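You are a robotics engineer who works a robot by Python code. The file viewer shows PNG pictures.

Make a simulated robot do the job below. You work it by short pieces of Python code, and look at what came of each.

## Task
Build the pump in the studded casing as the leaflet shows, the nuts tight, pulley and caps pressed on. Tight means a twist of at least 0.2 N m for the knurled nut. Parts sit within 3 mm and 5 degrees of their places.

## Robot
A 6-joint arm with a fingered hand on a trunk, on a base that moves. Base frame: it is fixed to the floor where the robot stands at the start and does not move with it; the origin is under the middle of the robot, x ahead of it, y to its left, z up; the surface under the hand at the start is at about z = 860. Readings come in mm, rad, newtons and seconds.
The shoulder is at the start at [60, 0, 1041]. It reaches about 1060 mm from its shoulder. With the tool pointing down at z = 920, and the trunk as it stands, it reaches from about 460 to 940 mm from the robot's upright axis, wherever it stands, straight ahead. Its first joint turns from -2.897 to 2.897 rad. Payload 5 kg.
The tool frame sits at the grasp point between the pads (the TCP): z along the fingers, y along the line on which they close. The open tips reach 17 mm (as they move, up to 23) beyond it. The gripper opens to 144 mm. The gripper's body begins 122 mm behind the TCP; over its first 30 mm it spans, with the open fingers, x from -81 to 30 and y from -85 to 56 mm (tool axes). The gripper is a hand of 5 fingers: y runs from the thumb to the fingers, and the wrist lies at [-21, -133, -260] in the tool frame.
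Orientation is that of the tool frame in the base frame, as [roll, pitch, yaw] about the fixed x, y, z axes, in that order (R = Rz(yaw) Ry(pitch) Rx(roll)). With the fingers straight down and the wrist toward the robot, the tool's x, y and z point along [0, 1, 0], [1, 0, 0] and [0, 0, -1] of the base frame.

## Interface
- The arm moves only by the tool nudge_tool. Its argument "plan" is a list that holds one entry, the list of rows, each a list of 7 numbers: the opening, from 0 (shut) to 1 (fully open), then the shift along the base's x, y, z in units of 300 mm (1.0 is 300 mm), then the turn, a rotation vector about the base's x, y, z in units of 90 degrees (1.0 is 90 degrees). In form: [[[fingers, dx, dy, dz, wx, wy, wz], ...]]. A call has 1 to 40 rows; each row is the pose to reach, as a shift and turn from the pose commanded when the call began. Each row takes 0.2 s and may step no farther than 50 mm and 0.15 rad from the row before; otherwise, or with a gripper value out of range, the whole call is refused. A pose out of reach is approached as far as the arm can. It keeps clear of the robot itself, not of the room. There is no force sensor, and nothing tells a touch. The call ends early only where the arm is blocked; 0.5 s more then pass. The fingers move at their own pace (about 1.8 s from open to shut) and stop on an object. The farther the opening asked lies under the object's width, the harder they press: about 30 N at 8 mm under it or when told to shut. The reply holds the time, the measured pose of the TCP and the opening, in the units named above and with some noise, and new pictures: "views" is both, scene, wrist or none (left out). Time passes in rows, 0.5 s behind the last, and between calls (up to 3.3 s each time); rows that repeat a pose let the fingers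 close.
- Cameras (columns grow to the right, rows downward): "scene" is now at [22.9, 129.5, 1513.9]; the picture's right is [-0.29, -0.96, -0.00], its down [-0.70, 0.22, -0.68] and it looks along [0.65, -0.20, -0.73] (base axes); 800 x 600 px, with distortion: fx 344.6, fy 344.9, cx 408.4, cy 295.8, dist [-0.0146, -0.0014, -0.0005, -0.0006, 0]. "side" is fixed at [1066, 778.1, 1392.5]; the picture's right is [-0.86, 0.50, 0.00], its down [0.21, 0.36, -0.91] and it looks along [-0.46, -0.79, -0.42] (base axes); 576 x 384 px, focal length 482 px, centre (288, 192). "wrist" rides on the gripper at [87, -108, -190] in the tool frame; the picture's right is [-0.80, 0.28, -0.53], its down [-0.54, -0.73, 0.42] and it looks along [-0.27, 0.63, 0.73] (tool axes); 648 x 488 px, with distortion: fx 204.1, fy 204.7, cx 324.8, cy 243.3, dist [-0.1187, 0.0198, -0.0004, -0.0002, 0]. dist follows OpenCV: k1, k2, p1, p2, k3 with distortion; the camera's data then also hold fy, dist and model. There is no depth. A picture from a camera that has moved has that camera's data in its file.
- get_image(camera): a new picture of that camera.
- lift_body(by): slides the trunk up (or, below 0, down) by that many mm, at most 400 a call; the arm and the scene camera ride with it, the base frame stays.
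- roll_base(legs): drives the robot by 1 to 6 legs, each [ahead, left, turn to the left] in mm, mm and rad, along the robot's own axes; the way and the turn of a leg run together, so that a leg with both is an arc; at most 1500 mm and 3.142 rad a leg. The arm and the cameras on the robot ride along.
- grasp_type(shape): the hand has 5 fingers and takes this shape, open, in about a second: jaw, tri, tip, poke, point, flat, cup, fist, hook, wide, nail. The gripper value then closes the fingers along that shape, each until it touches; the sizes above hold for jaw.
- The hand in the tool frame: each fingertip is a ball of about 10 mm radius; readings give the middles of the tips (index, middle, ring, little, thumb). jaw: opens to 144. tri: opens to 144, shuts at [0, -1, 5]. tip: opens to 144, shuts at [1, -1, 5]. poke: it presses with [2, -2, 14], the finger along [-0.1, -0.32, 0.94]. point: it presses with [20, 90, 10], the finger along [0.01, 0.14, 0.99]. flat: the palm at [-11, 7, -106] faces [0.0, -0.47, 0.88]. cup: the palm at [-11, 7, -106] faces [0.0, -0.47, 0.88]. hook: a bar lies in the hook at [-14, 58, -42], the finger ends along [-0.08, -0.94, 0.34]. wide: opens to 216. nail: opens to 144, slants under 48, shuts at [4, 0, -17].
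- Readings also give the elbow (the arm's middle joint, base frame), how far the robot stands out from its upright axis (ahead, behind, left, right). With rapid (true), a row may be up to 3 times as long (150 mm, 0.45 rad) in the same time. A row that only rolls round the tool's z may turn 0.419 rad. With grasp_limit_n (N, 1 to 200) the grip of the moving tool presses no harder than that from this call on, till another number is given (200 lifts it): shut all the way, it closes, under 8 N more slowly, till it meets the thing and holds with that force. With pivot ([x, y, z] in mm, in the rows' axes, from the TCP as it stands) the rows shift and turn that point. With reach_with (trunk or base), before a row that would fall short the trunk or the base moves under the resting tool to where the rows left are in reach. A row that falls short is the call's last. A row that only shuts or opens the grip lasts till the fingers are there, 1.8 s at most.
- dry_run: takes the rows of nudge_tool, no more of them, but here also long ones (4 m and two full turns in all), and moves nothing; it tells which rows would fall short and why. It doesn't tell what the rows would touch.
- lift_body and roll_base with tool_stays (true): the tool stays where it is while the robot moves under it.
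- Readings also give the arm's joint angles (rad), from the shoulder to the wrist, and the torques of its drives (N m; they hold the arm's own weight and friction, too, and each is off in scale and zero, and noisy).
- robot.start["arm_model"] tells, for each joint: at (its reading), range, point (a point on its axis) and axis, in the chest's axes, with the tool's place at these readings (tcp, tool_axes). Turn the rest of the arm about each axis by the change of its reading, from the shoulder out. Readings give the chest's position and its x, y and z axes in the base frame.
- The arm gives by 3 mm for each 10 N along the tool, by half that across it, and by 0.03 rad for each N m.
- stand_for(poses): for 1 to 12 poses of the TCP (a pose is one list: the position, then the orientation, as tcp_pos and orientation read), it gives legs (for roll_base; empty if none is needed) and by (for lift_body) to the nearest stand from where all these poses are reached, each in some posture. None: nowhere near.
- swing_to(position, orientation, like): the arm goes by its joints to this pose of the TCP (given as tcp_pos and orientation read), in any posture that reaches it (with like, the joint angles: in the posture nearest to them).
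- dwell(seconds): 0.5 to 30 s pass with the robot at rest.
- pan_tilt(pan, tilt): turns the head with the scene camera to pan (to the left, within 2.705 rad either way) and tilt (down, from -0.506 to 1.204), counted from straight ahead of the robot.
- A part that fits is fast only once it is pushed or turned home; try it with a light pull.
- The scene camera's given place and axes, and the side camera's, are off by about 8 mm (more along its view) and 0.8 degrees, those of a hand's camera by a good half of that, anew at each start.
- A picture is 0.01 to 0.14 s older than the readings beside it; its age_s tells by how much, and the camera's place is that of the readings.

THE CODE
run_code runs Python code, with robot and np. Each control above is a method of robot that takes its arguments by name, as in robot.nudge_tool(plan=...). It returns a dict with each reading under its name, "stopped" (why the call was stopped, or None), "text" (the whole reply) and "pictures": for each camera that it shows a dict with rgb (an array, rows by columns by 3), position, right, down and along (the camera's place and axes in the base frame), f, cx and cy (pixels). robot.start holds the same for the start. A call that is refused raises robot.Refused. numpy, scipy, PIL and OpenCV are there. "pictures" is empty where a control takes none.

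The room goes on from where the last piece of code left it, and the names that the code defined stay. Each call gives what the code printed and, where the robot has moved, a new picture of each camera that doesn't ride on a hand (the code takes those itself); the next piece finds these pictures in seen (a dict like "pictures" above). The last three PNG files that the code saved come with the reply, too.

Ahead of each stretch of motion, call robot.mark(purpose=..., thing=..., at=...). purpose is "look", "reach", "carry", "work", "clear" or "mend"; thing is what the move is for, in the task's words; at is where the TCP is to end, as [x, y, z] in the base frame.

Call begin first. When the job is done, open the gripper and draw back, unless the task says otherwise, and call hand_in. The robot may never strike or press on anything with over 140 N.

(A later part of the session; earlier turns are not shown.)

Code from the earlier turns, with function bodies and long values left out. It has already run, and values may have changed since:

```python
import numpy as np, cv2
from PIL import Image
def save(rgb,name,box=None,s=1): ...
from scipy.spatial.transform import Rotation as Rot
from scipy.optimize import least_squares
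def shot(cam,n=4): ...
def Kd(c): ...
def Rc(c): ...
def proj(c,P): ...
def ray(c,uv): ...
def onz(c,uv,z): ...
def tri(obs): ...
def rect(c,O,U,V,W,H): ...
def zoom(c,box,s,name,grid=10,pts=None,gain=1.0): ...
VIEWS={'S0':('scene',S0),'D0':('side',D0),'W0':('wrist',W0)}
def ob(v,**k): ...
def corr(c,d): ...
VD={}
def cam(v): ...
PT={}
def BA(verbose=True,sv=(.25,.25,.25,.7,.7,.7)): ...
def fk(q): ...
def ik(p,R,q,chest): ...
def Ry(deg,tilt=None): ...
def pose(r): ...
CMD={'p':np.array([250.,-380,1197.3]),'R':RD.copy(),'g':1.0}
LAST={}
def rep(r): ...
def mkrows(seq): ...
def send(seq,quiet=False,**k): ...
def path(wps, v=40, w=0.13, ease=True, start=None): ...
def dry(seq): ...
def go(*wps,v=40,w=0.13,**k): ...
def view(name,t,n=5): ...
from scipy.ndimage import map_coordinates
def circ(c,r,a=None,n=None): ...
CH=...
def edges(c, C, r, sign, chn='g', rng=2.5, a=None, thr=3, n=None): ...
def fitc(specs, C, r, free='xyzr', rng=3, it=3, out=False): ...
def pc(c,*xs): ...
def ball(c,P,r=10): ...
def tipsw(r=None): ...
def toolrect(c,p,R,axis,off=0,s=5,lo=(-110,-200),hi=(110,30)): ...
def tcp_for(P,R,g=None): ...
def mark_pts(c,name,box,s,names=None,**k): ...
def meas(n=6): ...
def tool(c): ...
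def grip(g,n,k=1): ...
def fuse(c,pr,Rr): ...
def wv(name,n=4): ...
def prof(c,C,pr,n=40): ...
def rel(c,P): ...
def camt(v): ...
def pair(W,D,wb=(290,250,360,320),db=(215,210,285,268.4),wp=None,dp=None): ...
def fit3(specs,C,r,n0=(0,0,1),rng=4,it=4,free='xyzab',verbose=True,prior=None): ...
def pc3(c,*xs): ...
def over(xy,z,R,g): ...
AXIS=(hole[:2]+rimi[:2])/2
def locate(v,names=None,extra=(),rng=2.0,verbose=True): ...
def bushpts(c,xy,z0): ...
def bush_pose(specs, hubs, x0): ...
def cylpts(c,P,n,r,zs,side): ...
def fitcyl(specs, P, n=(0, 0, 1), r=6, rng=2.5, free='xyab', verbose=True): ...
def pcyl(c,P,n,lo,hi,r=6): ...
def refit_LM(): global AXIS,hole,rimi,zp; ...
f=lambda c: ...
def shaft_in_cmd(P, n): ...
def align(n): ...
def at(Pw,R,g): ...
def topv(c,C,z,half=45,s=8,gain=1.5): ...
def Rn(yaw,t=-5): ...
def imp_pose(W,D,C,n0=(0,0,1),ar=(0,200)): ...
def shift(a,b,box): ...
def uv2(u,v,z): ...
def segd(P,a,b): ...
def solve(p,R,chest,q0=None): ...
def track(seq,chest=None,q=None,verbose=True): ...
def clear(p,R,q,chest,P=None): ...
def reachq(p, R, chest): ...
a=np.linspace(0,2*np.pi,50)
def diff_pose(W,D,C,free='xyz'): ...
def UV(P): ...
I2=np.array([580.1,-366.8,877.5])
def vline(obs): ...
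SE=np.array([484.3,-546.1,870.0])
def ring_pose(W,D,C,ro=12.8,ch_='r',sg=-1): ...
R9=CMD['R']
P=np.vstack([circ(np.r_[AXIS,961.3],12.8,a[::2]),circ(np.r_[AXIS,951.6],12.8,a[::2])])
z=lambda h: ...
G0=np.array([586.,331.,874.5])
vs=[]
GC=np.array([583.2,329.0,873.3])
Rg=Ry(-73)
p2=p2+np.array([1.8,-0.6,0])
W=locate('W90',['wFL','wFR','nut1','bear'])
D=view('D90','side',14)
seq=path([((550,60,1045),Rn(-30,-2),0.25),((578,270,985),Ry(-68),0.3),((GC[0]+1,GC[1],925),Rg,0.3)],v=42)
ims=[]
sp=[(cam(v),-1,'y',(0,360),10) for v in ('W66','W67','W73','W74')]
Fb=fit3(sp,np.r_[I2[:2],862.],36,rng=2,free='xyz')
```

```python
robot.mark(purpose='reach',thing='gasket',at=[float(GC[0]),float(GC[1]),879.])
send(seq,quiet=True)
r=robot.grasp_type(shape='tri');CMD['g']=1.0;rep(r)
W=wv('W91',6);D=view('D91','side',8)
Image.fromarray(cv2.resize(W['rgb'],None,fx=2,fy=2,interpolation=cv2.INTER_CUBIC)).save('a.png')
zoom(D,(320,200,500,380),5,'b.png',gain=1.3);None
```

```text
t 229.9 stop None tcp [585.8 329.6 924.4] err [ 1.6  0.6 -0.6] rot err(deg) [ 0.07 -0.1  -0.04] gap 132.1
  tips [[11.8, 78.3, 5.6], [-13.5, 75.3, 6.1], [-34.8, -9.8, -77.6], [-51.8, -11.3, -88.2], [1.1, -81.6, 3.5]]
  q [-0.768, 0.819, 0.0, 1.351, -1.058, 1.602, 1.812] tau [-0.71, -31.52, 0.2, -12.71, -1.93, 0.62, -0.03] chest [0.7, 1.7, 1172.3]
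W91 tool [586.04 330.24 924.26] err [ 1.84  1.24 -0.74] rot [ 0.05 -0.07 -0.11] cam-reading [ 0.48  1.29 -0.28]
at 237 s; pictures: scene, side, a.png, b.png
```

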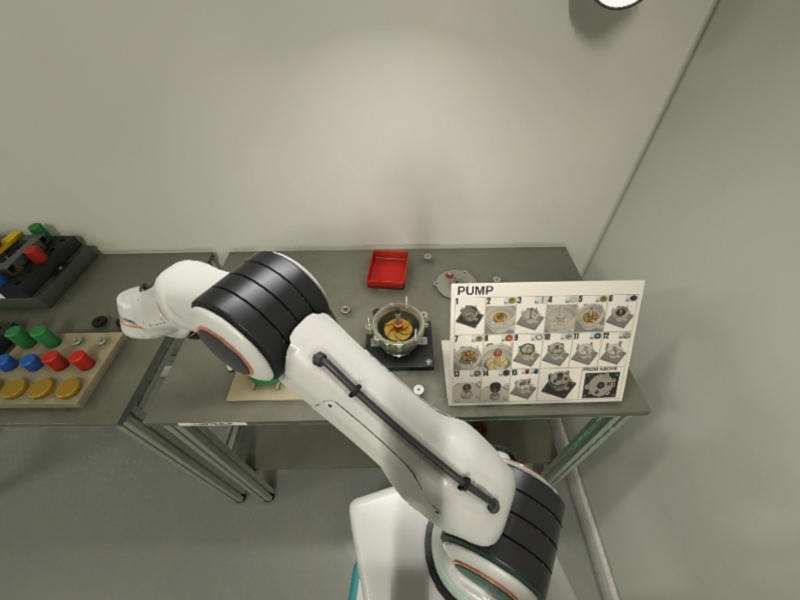

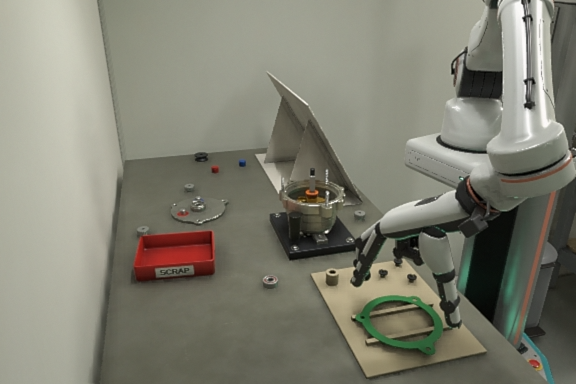

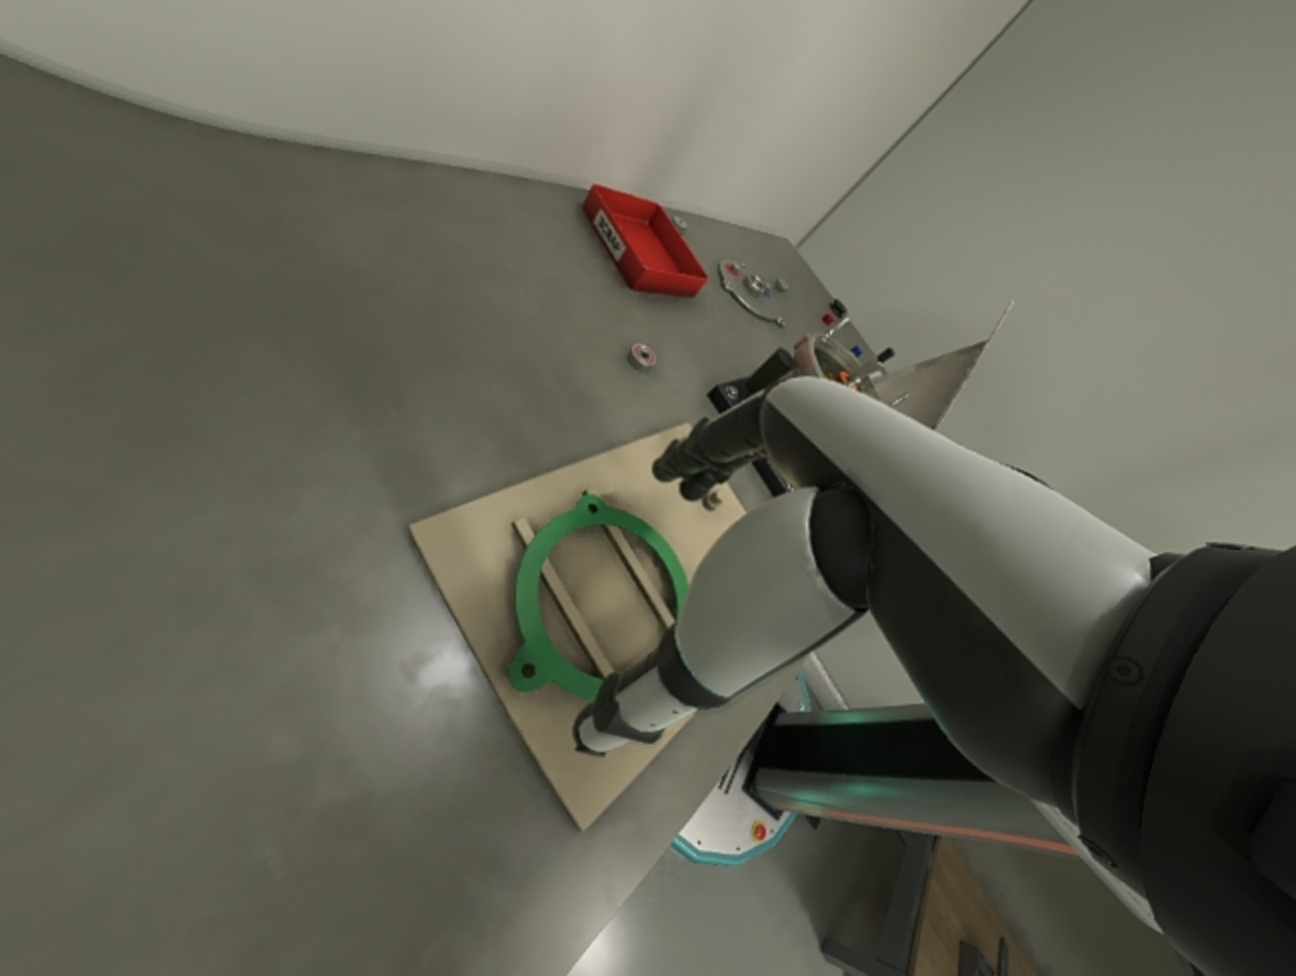

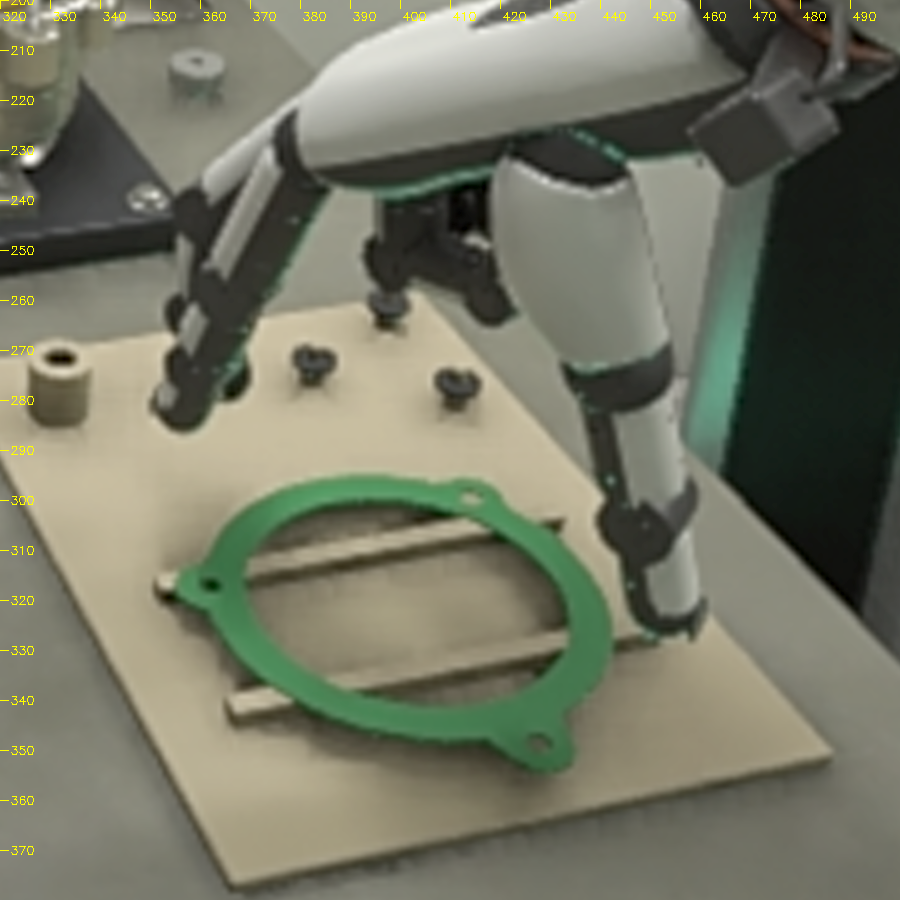

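```python
def gasket_pose(cams,C,n0=(0,0,1),free='xyzab',rng=3):
    x=np.r_[C[:3],n0[0]/n0[2],n0[1]/n0[2],0.];fi=['xyzab'.index(k) for k in free];N_=lambda z:np.array([z[3],z[4],1.])
    aa=np.radians([t for t in np.arange(0,360,3.) if min(abs((t-e+180)%360-180) for e in (80.6,-35.6,206.2))>16])
    for i in range(4):
        rg=rng if i==0 else 1.5
        E=[(c,r)+edges(c,x[:3],r,s,'gr',rg,aa,thr=8,n=N_(x)) for c in cams for r,s in ((GRO,-1),(GRI,1))]
        def f(y):
            z=x.copy();z[fi]=y
            return np.concatenate([((proj(c,circ(z[:3],r,a_,N_(z)))-p)*N).sum(1) for c,r,a_,p,N in E if len(a_)])
        s=least_squares(f,x[fi],loss='cauchy',f_scale=.3);x[fi]=s.x
    print('gasket',x[:3],'tilt',np.degrees(x[3:5]),[len(e[2]) for e in E],'res',round(float(np.median(np.abs(s.fun))),2))
    return x[:3],N_(x)/np.linalg.norm(N_(x))
x=fitc([(W,-1,'gr',(0,360)),(D,-1,'gr',(0,360))],np.r_[GC[:2],874.],65.3,free='xyzr');GRO=x[3]
x=fitc([(W,1,'gr',(0,360)),(D,1,'gr',(0,360))],np.r_[GC[:2],874.],52,free='xyzr');GRI=x[3]
C,n=gasket_pose([W,D],np.r_[GC[:2],874.]);C1,n=gasket_pose([W],np.r_[GC[:2],874.],free='xy');print(rel(W,C),rel(W,C1))
tw=np.array([[12,82,5.5],[-13,82,6],[1,-83,3.5]])@W['tR'].T+W['tp']
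P=np.vstack([circ(C,GRO,a),circ(C,GRI,a),tw])
i1=zoom(W,(245,215,375,390),5,None,pts=proj(W,P),gain=1.5);i2=zoom(D,(335,235,475,375),6.25,None,pts=proj(D,P),gain=1.5)
Image.fromarray(np.hstack([i1,i2])).save('c.png')
```

```text
circle [583.59 328.93 872.67  65.86] n [53, 77] res 0.2
circle [583.98 329.32 873.44  51.71] n [74, 90] res 0.2
gasket [583.68 329.02 872.96] tilt [-0.13  0.03] [61, 64, 87, 87] res 0.2
gasket [583.86 329.34 874.  ] tilt [0. 0.] [61, 64] res 0.11
[-2.68  0.51 51.29] [-2.42  0.26 50.26]
at 237 s; pictures: c.png
```

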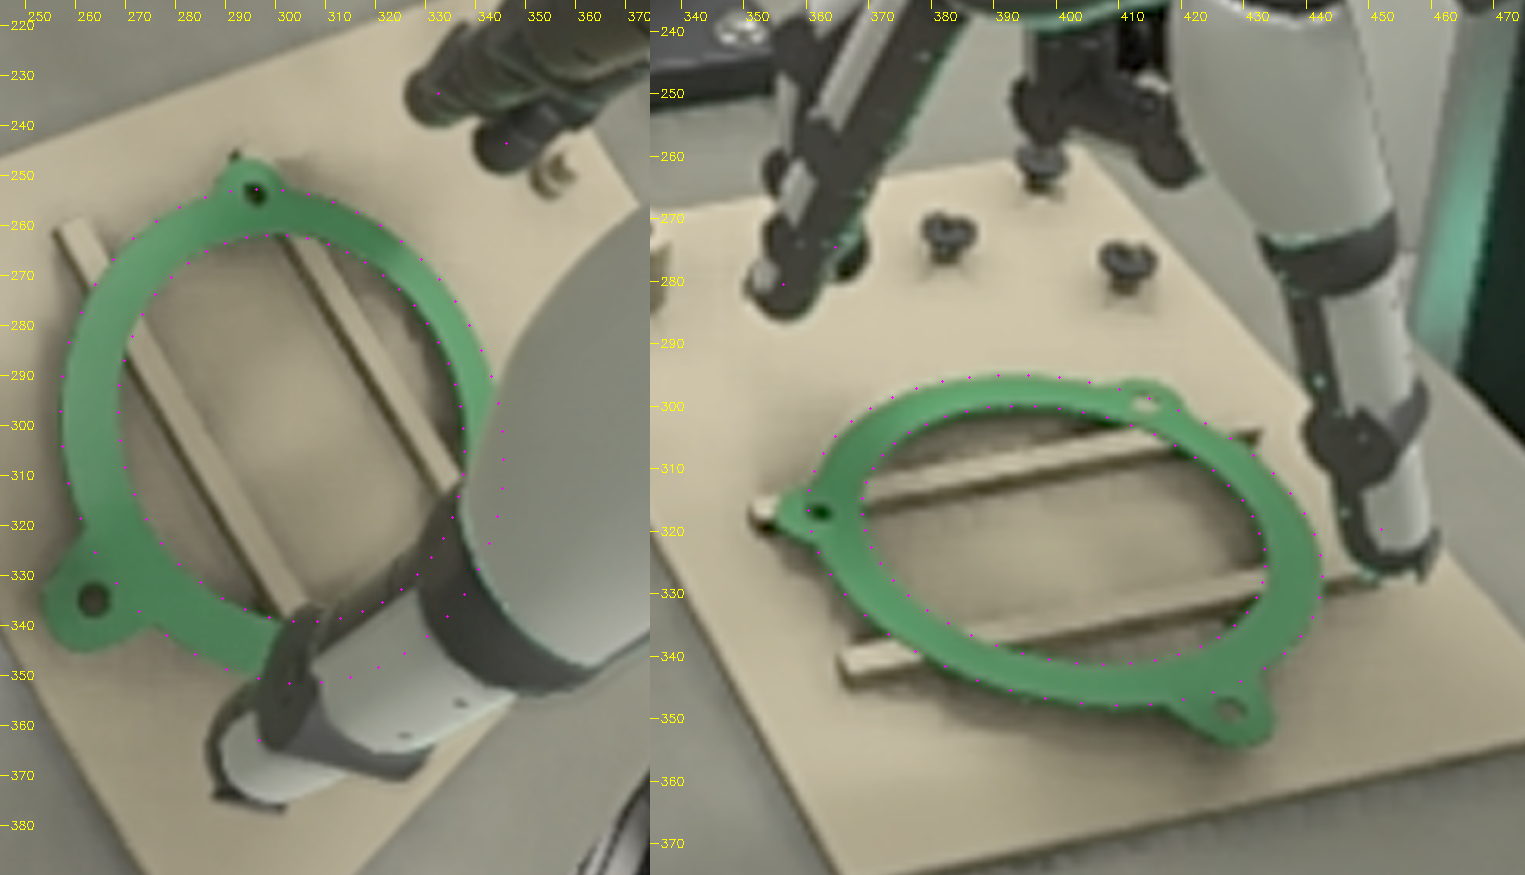

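```python
GC=C.copy();Rg=Rn(-73,-0.8);gG=np.array([0,-1.0,6.5])
pg=at(GC,Rg,gG)-np.array([1.2,0.6,0]);print(pg)
go((pg+[0,0,16],Rg,1.0),(pg+[0,0,0.3],Rg,1.0),v=14)
W=wv('W92',6);D=view('D92','side',8)
C,n=gasket_pose([W,D],GC);print(rel(W,C))
tw=np.array(LAST['fingertips'])[[0,1,4]]@W['tR'].T+W['tp'];print(tw)
P=np.vstack([circ(C,GRO,a),circ(C,GRI,a),tw])
i1=zoom(W,(245,215,375,390),5,None,pts=proj(W,P),gain=1.5);i2=zoom(D,(335,245,475,385),6.25,None,pts=proj(D,P),gain=1.5)
Image.fromarray(np.hstack([i1,i2])).save('b.png')
```

```text
[582.74 327.55 879.48]
t 240.3 stop None tcp [582.5 326.8 880.6] err [-0.24 -0.75  0.82] rot err(deg) [-0.09 -0.03 -0.1 ] gap 137.1
  tips [[11.6, 81.7, 4.6], [-13.0, 81.8, 5.7], [-34.8, -9.8, -77.6], [-51.8, -11.3, -88.2], [0.1, -82.8, 3.2]]
  q [-0.773, 0.89, 0.0, 1.349, -1.056, 1.546, 1.881] tau [-0.57, -29.93, 0.24, -11.22, -1.55, 0.7, 0.03] chest [0.6, 1.7, 1172.4]
W92 tool [583.45 326.32 880.92] err [ 0.71 -1.23  1.15] rot [-0.24 -0.01 -0.23] cam-reading [ 1.9  -0.96  0.64]
gasket [582.64 328.02 871.97] tilt [-0.15  0.28] [50, 53, 69, 87] res 0.21
[-0.28 -2.02  8.92]
[[618.14 251.37 877.78]
 [594.62 244.16 876.71]
 [559.68 405.56 876.23]]
at 247 s; pictures: scene, side, b.png
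```

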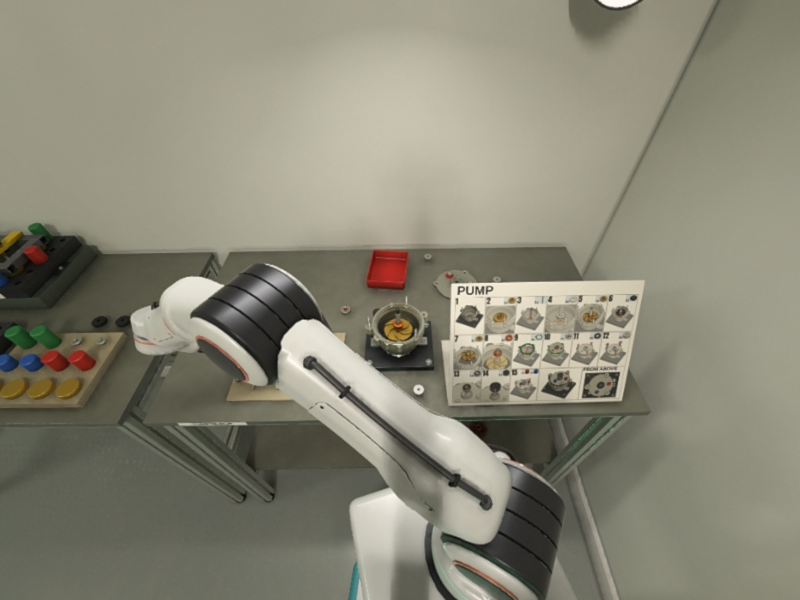

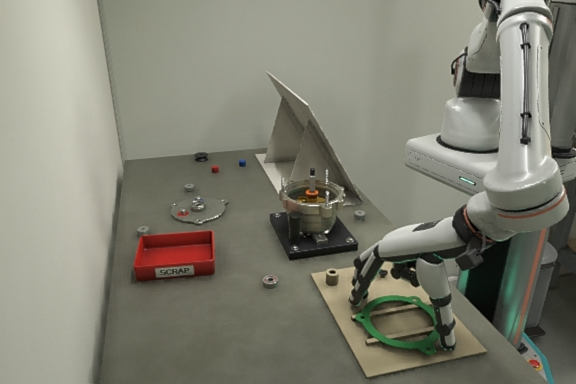

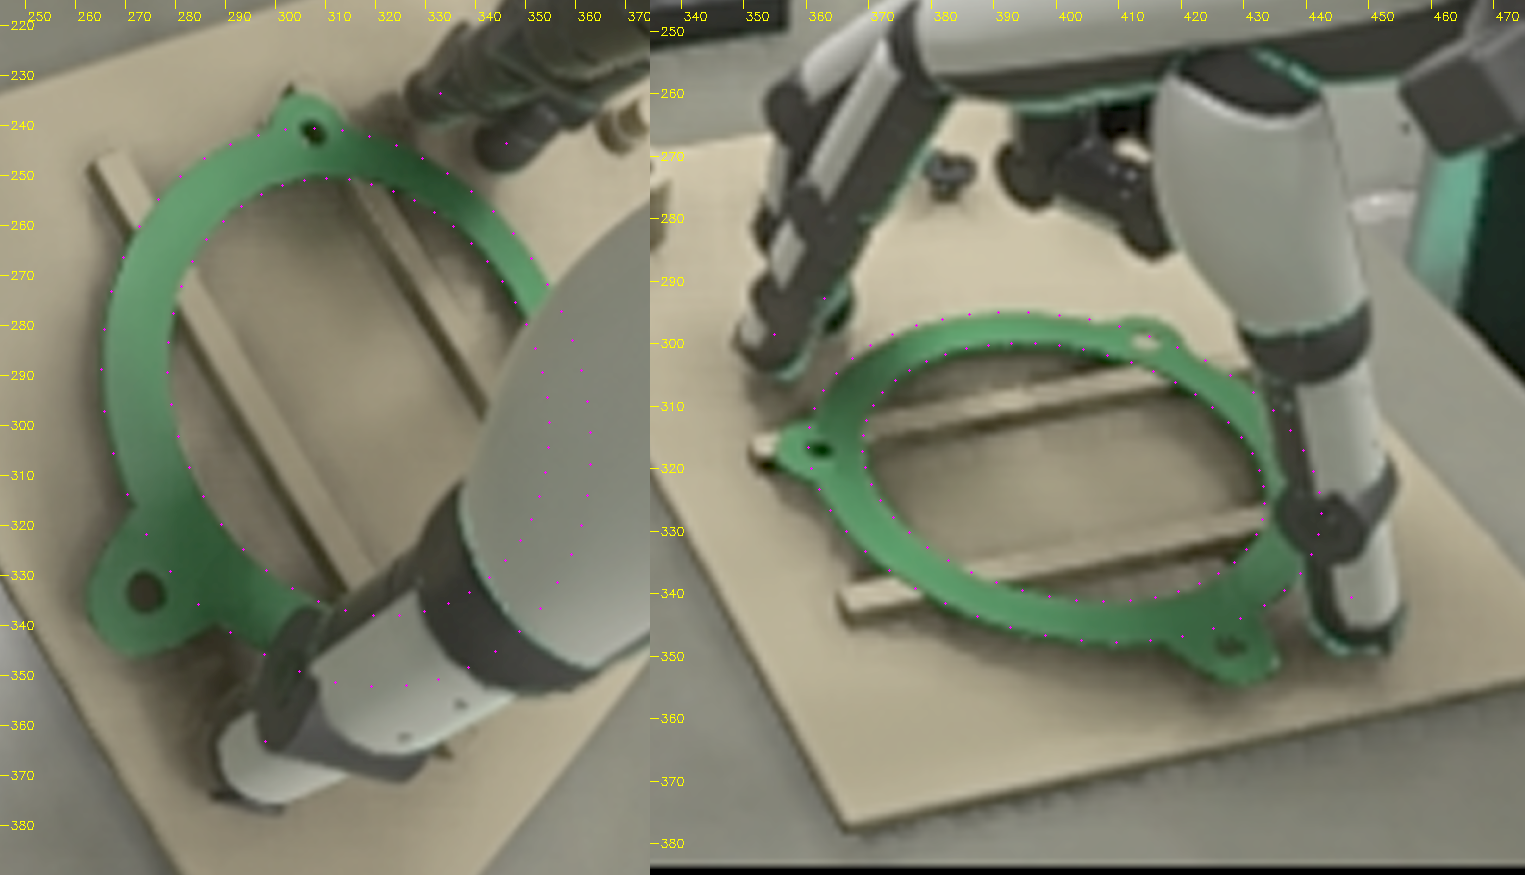

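```python
p=CMD['p']+[0,0.6,-1.6]
send([(p,Rg,1.0),(p,Rg,0.7),(p,Rg,0.7)],grasp_limit_n=7)
W=wv('W93',2);D=view('D93','side',2)
C,n=gasket_pose([W,D],GC);print(rel(W,C))
tw=np.array(LAST['fingertips'])[[0,1,4]]@W['tR'].T+W['tp'];print(tw)
P=np.vstack([circ(C,GRO,a),circ(C,GRI,a),tw])
i1=zoom(W,(245,215,375,390),5,None,pts=proj(W,P),gain=1.5);i2=zoom(D,(335,245,475,385),6.25,None,pts=proj(D,P),gain=1.5)
Image.fromarray(np.hstack([i1,i2])).save('c.png')
```

```text
t 250.2 stop None tcp [583.  328.4 881.2] err [0.26 0.25 3.02] rot err(deg) [-0.25 -0.08 -0.04] gap 123.7
  tips [[13.3, 72.1, 4.6], [-13.2, 72.6, 4.3], [-35.4, -9.9, -79.3], [-51.8, -11.3, -88.2], [1.0, -75.0, 3.7]]
  q [-0.773, 0.892, 0.0, 1.346, -1.056, 1.55, 1.878] tau [-0.02, -27.66, 0.01, -10.2, -0.99, 0.33, 0.02] chest [0.3, 1.6, 1172.4]
W93 tool [583.67 328.38 881.05] err [0.93 0.22 2.88] rot [-0.23 -0.09 -0.09] cam-reading [ 1.35 -0.05 -0.29]
gasket [583.35 327.12 872.66] tilt [0.43 0.79] [46, 56, 64, 87] res 0.2
[-0.67  0.95  8.41]
[[617.39 263.19 877.77]
 [592.18 255.01 878.07]
 [562.84 400.35 875.99]]
at 250 s; pictures: scene, side, c.png
```

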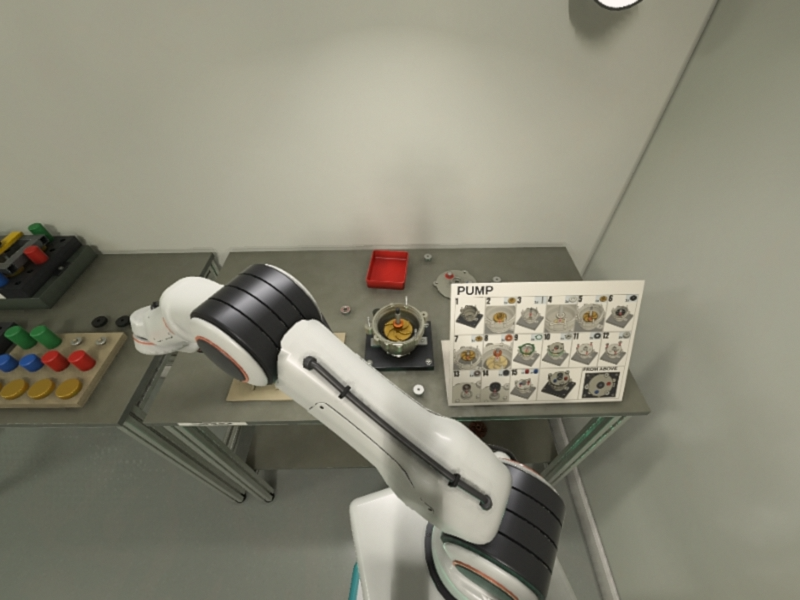

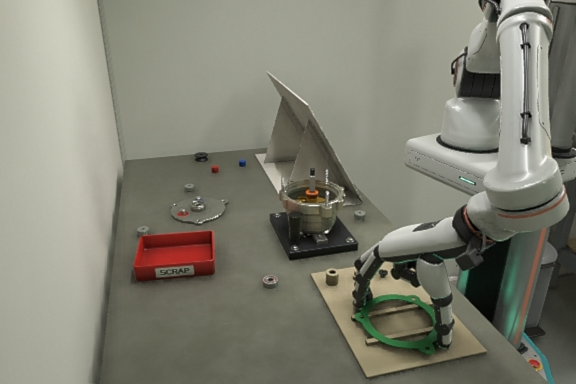

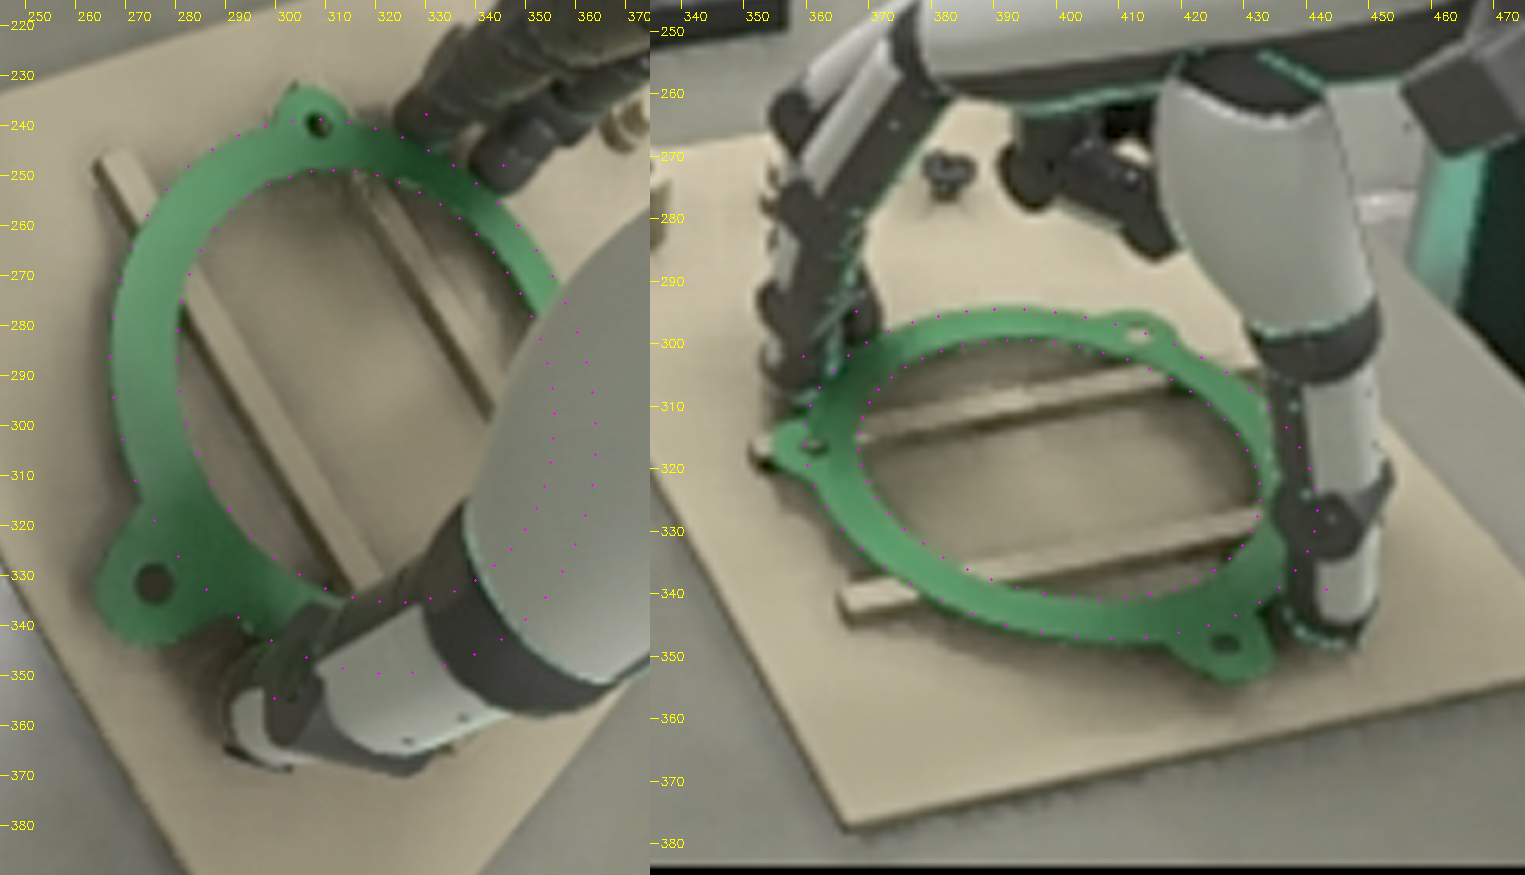

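```python
robot.mark(purpose='carry',thing='gasket',at=[543.,-2.,985.])
send([(p+[0,0,z],Rg,0.7) for z in (3,6,10,16,22,27)],grasp_limit_n=7)
W=wv('W94',3);D=view('D94','side',3)
C,n=gasket_pose([W,D],W['tp']+W['tR']@np.array([-0.7,1,9]),rng=4);print(rel(W,C))
tw=np.array(LAST['fingertips'])[[0,1,4]]@W['tR'].T+W['tp'];print(tw)
P=np.vstack([circ(C,GRO,a,n),circ(C,GRI,a,n),tw])
i1=zoom(W,(245,215,375,390),5,None,pts=proj(W,P),gain=1.5);i2=zoom(D,(335,235,475,375),6.25,None,pts=proj(D,P),gain=1.5)
Image.fromarray(np.hstack([i1,i2])).save('b.png')
```

```text
t 251.8 stop None tcp [582.5 328.5 904.4] err [-0.24  0.35 -0.78] rot err(deg) [ 0.11  0.09 -0.16] gap 121.2
  tips [[11.9, 72.5, 4.6], [-11.9, 72.3, 6.1], [-34.7, -7.4, -93.0], [-51.9, -8.6, -100.6], [-0.3, -74.7, 4.4]]
  q [-0.775, 0.852, 0.0, 1.351, -1.061, 1.583, 1.845] tau [-0.81, -30.95, -0.11, -12.35, -1.89, 0.7, -0.02] chest [0.7, 1.7, 1172.3]
W94 tool [582.98 329.08 904.67] err [ 0.24  0.93 -0.5 ] rot [ 0.07  0.05 -0.16] cam-reading [0.97 1.16 0.55]
gasket [582.69 326.88 895.95] tilt [-2.99 -0.62] [47, 58, 67, 87] res 0.2
[-0.91  1.91  8.75]
[[615.39 263.09 900.97]
 [592.56 256.37 899.48]
 [561.06 400.43 899.34]]
at 252 s; pictures: scene, side, b.png
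```

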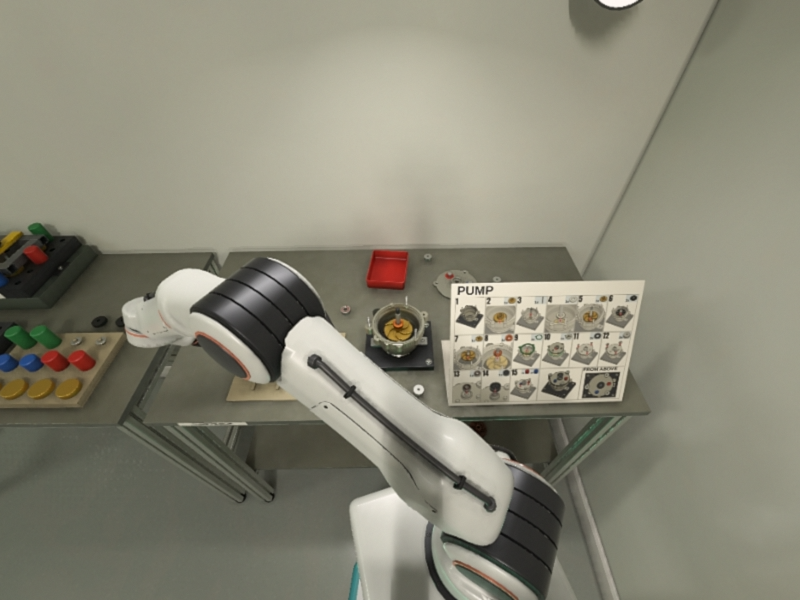

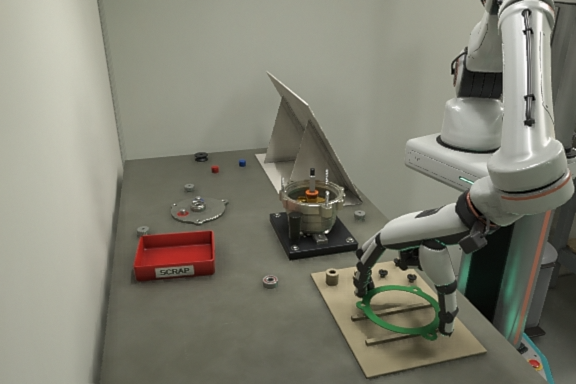

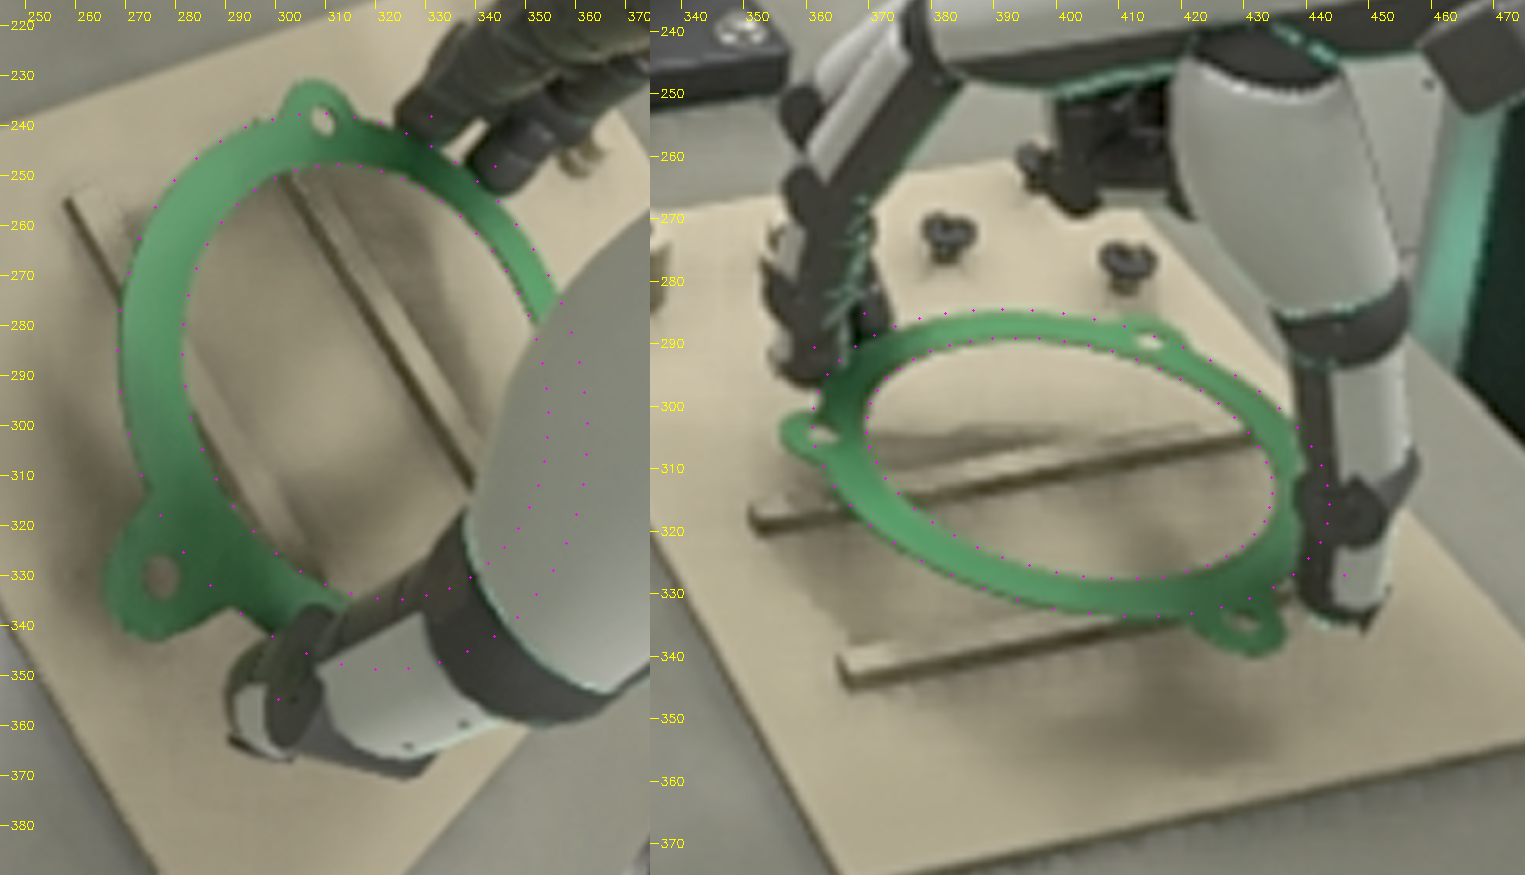

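```python
ST=np.array([PT[k] for k in ('st1','st2','st3')]);print(ST)
# hole pattern in the gasket's own frame, from the pictures taken while it lay on the rails
HG=[]
for k in ('g1','g2','g3'):
    x=fitc([(cam(v),1,'gr',(0,360)) for v in ('W25','W27','W28','W23','W29')],np.r_[PT[k][:2]+[-0.8,-0.8],874.],3.9,free='xyr',rng=2);HG.append(x[:2])
Cg,_=gasket_pose([cam(v) for v in ('W25','W27','W28','W23','W29')],np.r_[GC[:2],874.],free='xy')
HG=np.c_[np.array(HG)-Cg[:2],np.zeros(3)];print(HG,np.linalg.norm(HG,axis=1),'\nstuds',ST[:,:2]-AXIS)
def plate_fit(circles,C,R,rng=3,free=range(6),verbose=True):
    # circles: (camera, local centre, r, sign, channel, angles)
    x=np.zeros(6);fi=list(free)
    def pts(z,lc,r,aa): return C+z[:3]+(np.array(lc)+np.c_[r*np.cos(aa),r*np.sin(aa),0*aa])@(Rot.from_rotvec(z[3:]/100).as_matrix()@R).T
    for it in range(4):
        rg=rng if it==0 else 2 if it==1 else 1.2;E=[]
        for c,lc,r,sg,chn,aa in circles:
            im=CH[chn](c['rgb'].astype(float));p=proj(c,pts(x,lc,r,aa));t=proj(c,pts(x,lc,r,aa+.01))-p;t/=np.linalg.norm(t,axis=1)[:,None]
            N=np.c_[t[:,1],-t[:,0]];N*=np.sign((N*(proj(c,pts(x,lc,r+.5,aa))-p)).sum(1))[:,None]
            s=np.arange(-rg-.6,rg+.61,.1);q=p[:,None]+s[None,:,None]*N[:,None]
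            v=map_coordinates(im,[q[...,1],q[...,0]],order=3,mode='nearest');g=v[:,12:]-v[:,:-12];g=g*sg if sg else np.abs(g)
            k=g.argmax(1);ok=(g.max(1)>7)&(k>0)&(k<g.shape[1]-1);E.append((c,lc,r,aa[ok],(p+s[6:-6][k][:,None]*N)[ok],N[ok]))
        def f(y):
            z=x.copy();z[fi]=y;return np.concatenate([((proj(c,pts(z,lc,r,aa))-p)*N).sum(1) for c,lc,r,aa,p,N in E if len(aa)])
        s=least_squares(f,x[fi],loss='cauchy',f_scale=.3);x[fi]=s.x
    C2=C+x[:3];R2=Rot.from_rotvec(x[3:]/100).as_matrix()@R
    if verbose: print('plate',C2,'rotvec deg',np.degrees(Rot.from_matrix(R2).as_rotvec()),[len(e[3]) for e in E],'res',round(float(np.median(np.abs(s.fun))),2))
    return C2,R2
AA=np.radians([t for t in np.arange(0,360,3.) if min(abs((t-e+180)%360-180) for e in (80.6,-35.6,206.2))>16]);AF=np.radians(np.arange(0,360,12.))
def gcirc(cams,holes): return [(c,(0,0,0),r,s,'gr',AA) for c in cams for r,s in ((GRO,-1),(GRI,1))]+[(c,HG[i],3.8,1,'gr',AF) for c,ii in holes for i in ii]
def gpts(C,R): return C+np.vstack([circ(np.zeros(3),GRO,a),circ(np.zeros(3),GRI,a)]+[circ(h,3.8,a[::5]) for h in HG])@R.T
Cw,Rw=plate_fit(gcirc([W,D],[(W,(0,1)),(D,(0,1,2))]),C,align(n).T)
P=gpts(Cw,Rw)
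i1=zoom(W,(245,215,375,390),5,None,pts=proj(W,P),gain=1.5);i2=zoom(D,(335,235,475,375),6.25,None,pts=proj(D,P),gain=1.5)
Image.fromarray(np.hstack([i1,i2])).save('a.png')
```

```text
[[554.78  69.44 996.28]
 [594.68 -38.6  996.28]
 [486.85 -28.7  996.35]]
circle [595.22 400.69 874.     3.76] n [81, 90, 90, 76, 90] res 0.3
circle [634.88 292.57 874.     3.51] n [90, 90, 90, 90, 90] res 0.29
circle [527.22 302.04 874.     3.52] n [90, 90, 90, 90, 90] res 0.29
gasket [583.32 329.62 874.  ] tilt [0. 0.] [85, 87, 87, 87, 87, 87, 87, 85, 87, 87] res 0.3
[[ 11.9   71.07   0.  ]
 [ 51.56 -37.04   0.  ]
 [-56.09 -27.58   0.  ]] [72.06 63.49 62.51] 
studs [[ 12.07  71.13]
 [ 51.96 -36.91]
 [-55.87 -27.01]]
plate [582.64 327.14 896.17] rotvec deg [ 0.59 -2.96  0.8 ] [49, 59, 65, 87, 30, 30, 30, 30, 30] res 0.2
at 252 s; pictures: a.png
```

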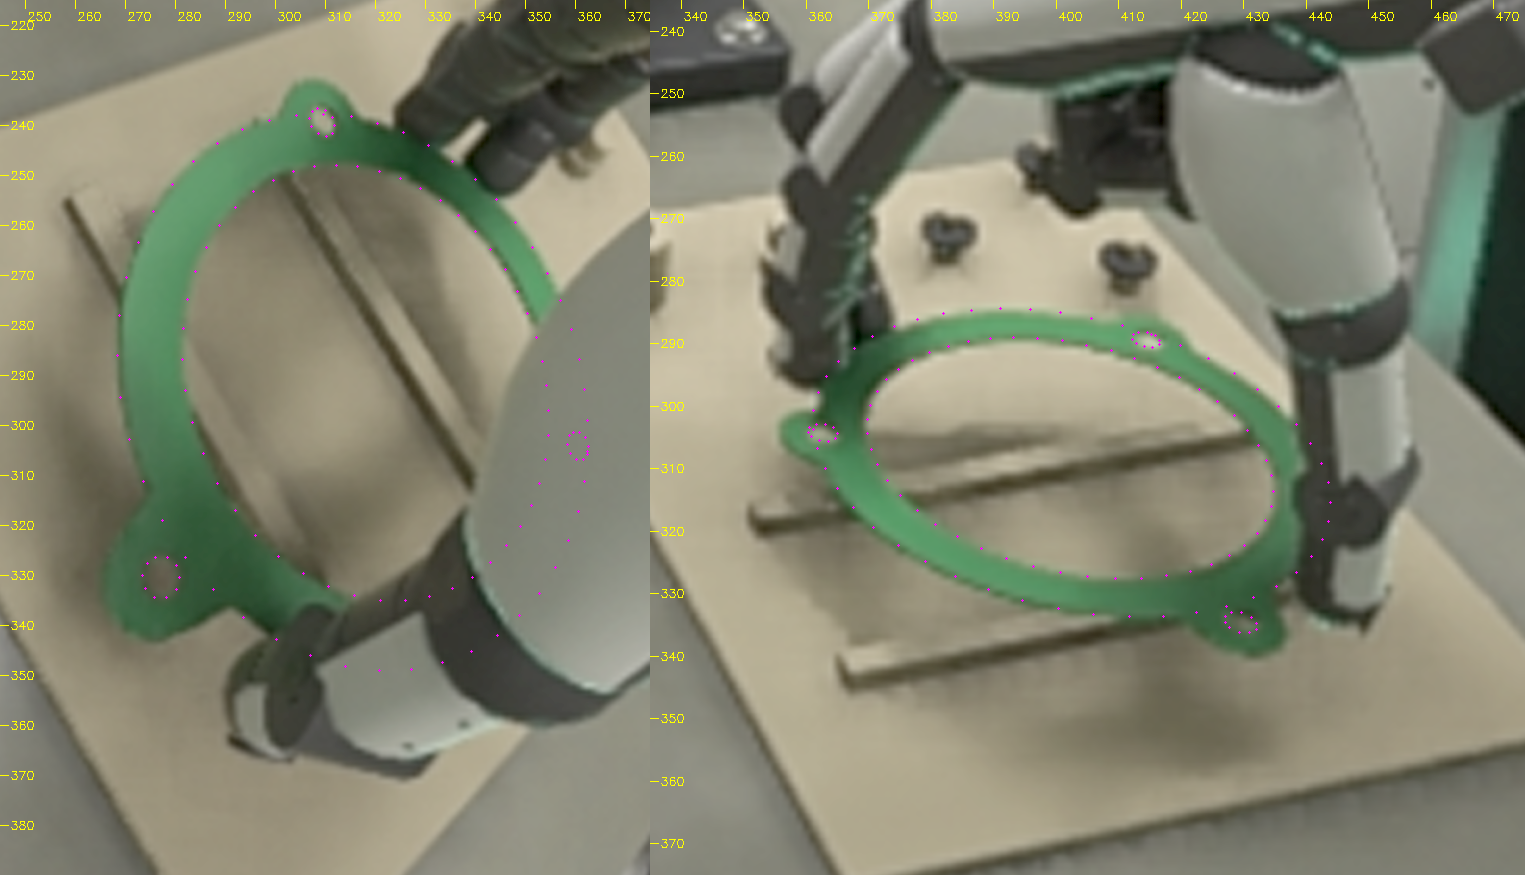

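```python
gI=rel(W,Cw);RI=W['tR'].T@Rw   # gasket in tool frame
Rt=RI.T;print(np.degrees(Rot.from_matrix(Rt@Rg.T).as_rotvec()))
GT=np.r_[AXIS+[0.2,0.2],1006.];pT=at(GT,Rt,gI);print(pT)
p=CMD['p']
seq=path([((p[0]-2,p[1]-12,950),None,0.7),((560,170,1045),Rt,0.7),((pT[0]+2,pT[1]+25,1046),Rt,0.7),((pT[0],pT[1],1032),Rt,0.7),(pT,Rt,0.7)],v=32)
track(seq+[(pT-[0,0,28],Rt,0.7)])
for s_ in seq[-9:]: print(s_[0])
robot.mark(purpose='carry',thing='gasket',at=[float(x) for x in pT])
send(seq,grasp_limit_n=7)
W=wv('W95',4);W=locate('W95',['wFL','wBL','bear','nut1']);D=view('D95','side',6)
Cw,Rw=plate_fit(gcirc([W,D],[(W,(0,1)),(D,(0,1,2))]),W['tp']+W['tR']@gI,W['tR']@RI,rng=4)
print('in tool',rel(W,Cw),gI);print('holes-studs',(Cw+HG@Rw.T-ST))
P=np.vstack([gpts(Cw,Rw),ST])
i1=zoom(W,(245,215,375,390),5,None,pts=proj(W,P),gain=1.5);i2=zoom(D,(262,125,362,225),8.75,None,pts=proj(D,P),gain=1.5)
Image.fromarray(np.hstack([i1,i2])).save('c.png');Image.fromarray(W['rgb']).save('b.png')
```

```text
[-0.52  3.01 -0.96]
[ 543.72    0.54 1014.45]
rows 16 worst clearance (26, 'hand', 13) max joint step 0.07 q end [-0.28  0.27  0.    2.06 -1.12  1.2   1.72]
[ 563.69  199.49 1040.21]
[ 559.96  169.65 1045.01]
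[ 556.61  139.68 1045.38]
[ 553.32  107.77 1045.67]
[ 550.2    75.38 1045.87]
[ 547.33   43.97 1045.98]
[ 544.67   12.58 1042.77]
[ 543.72    0.54 1026.55]
[ 543.72    0.54 1014.45]
t 255.2 stop None tcp [ 545.1   -1.8 1015.2] err [ 1.38 -2.34  0.75] rot err(deg) [ 0.28  0.09 -0.25] gap 121.2
  tips [[11.9, 72.5, 4.6], [-11.9, 72.3, 6.1], [-34.7, -7.4, -93.0], [-51.9, -8.6, -100.6], [-0.3, -74.7, 4.4]]
  q [-0.278, 0.223, 0.0, 2.04, -1.11, 1.265, 1.644] tau [-0.75, -20.07, -0.1, -12.73, -2.01, 0.51, 0.08] chest [-0.3, 0.8, 1171.6]
W95 tool [ 545.26   -1.18 1015.15] err [ 1.54 -1.72  0.7 ] rot [ 0.18  0.05 -0.22] cam-reading [ 0.33  1.23 -0.09]
W95 located by 3 d [-0.08  0.49  0.03  0.07 -2.11 -0.24] res 0.11 tool [ 544.95   -0.9  1014.89] err [ 1.23 -1.44  0.44]
plate [ 544.86   -1.78 1008.39] rotvec deg [ 1.09 -0.17 -0.52] [44, 57, 57, 66, 30, 30, 0, 11, 1] res 0.19
in tool [0.01 0.79 6.51] [-0.89  1.65  8.52]
holes-studs [[ 2.62 -0.28 13.49]
 [ 1.4  -0.69 11.56]
 [ 1.67 -0.14 11.35]]
at 255 s; pictures: scene, side, c.png, b.png
```

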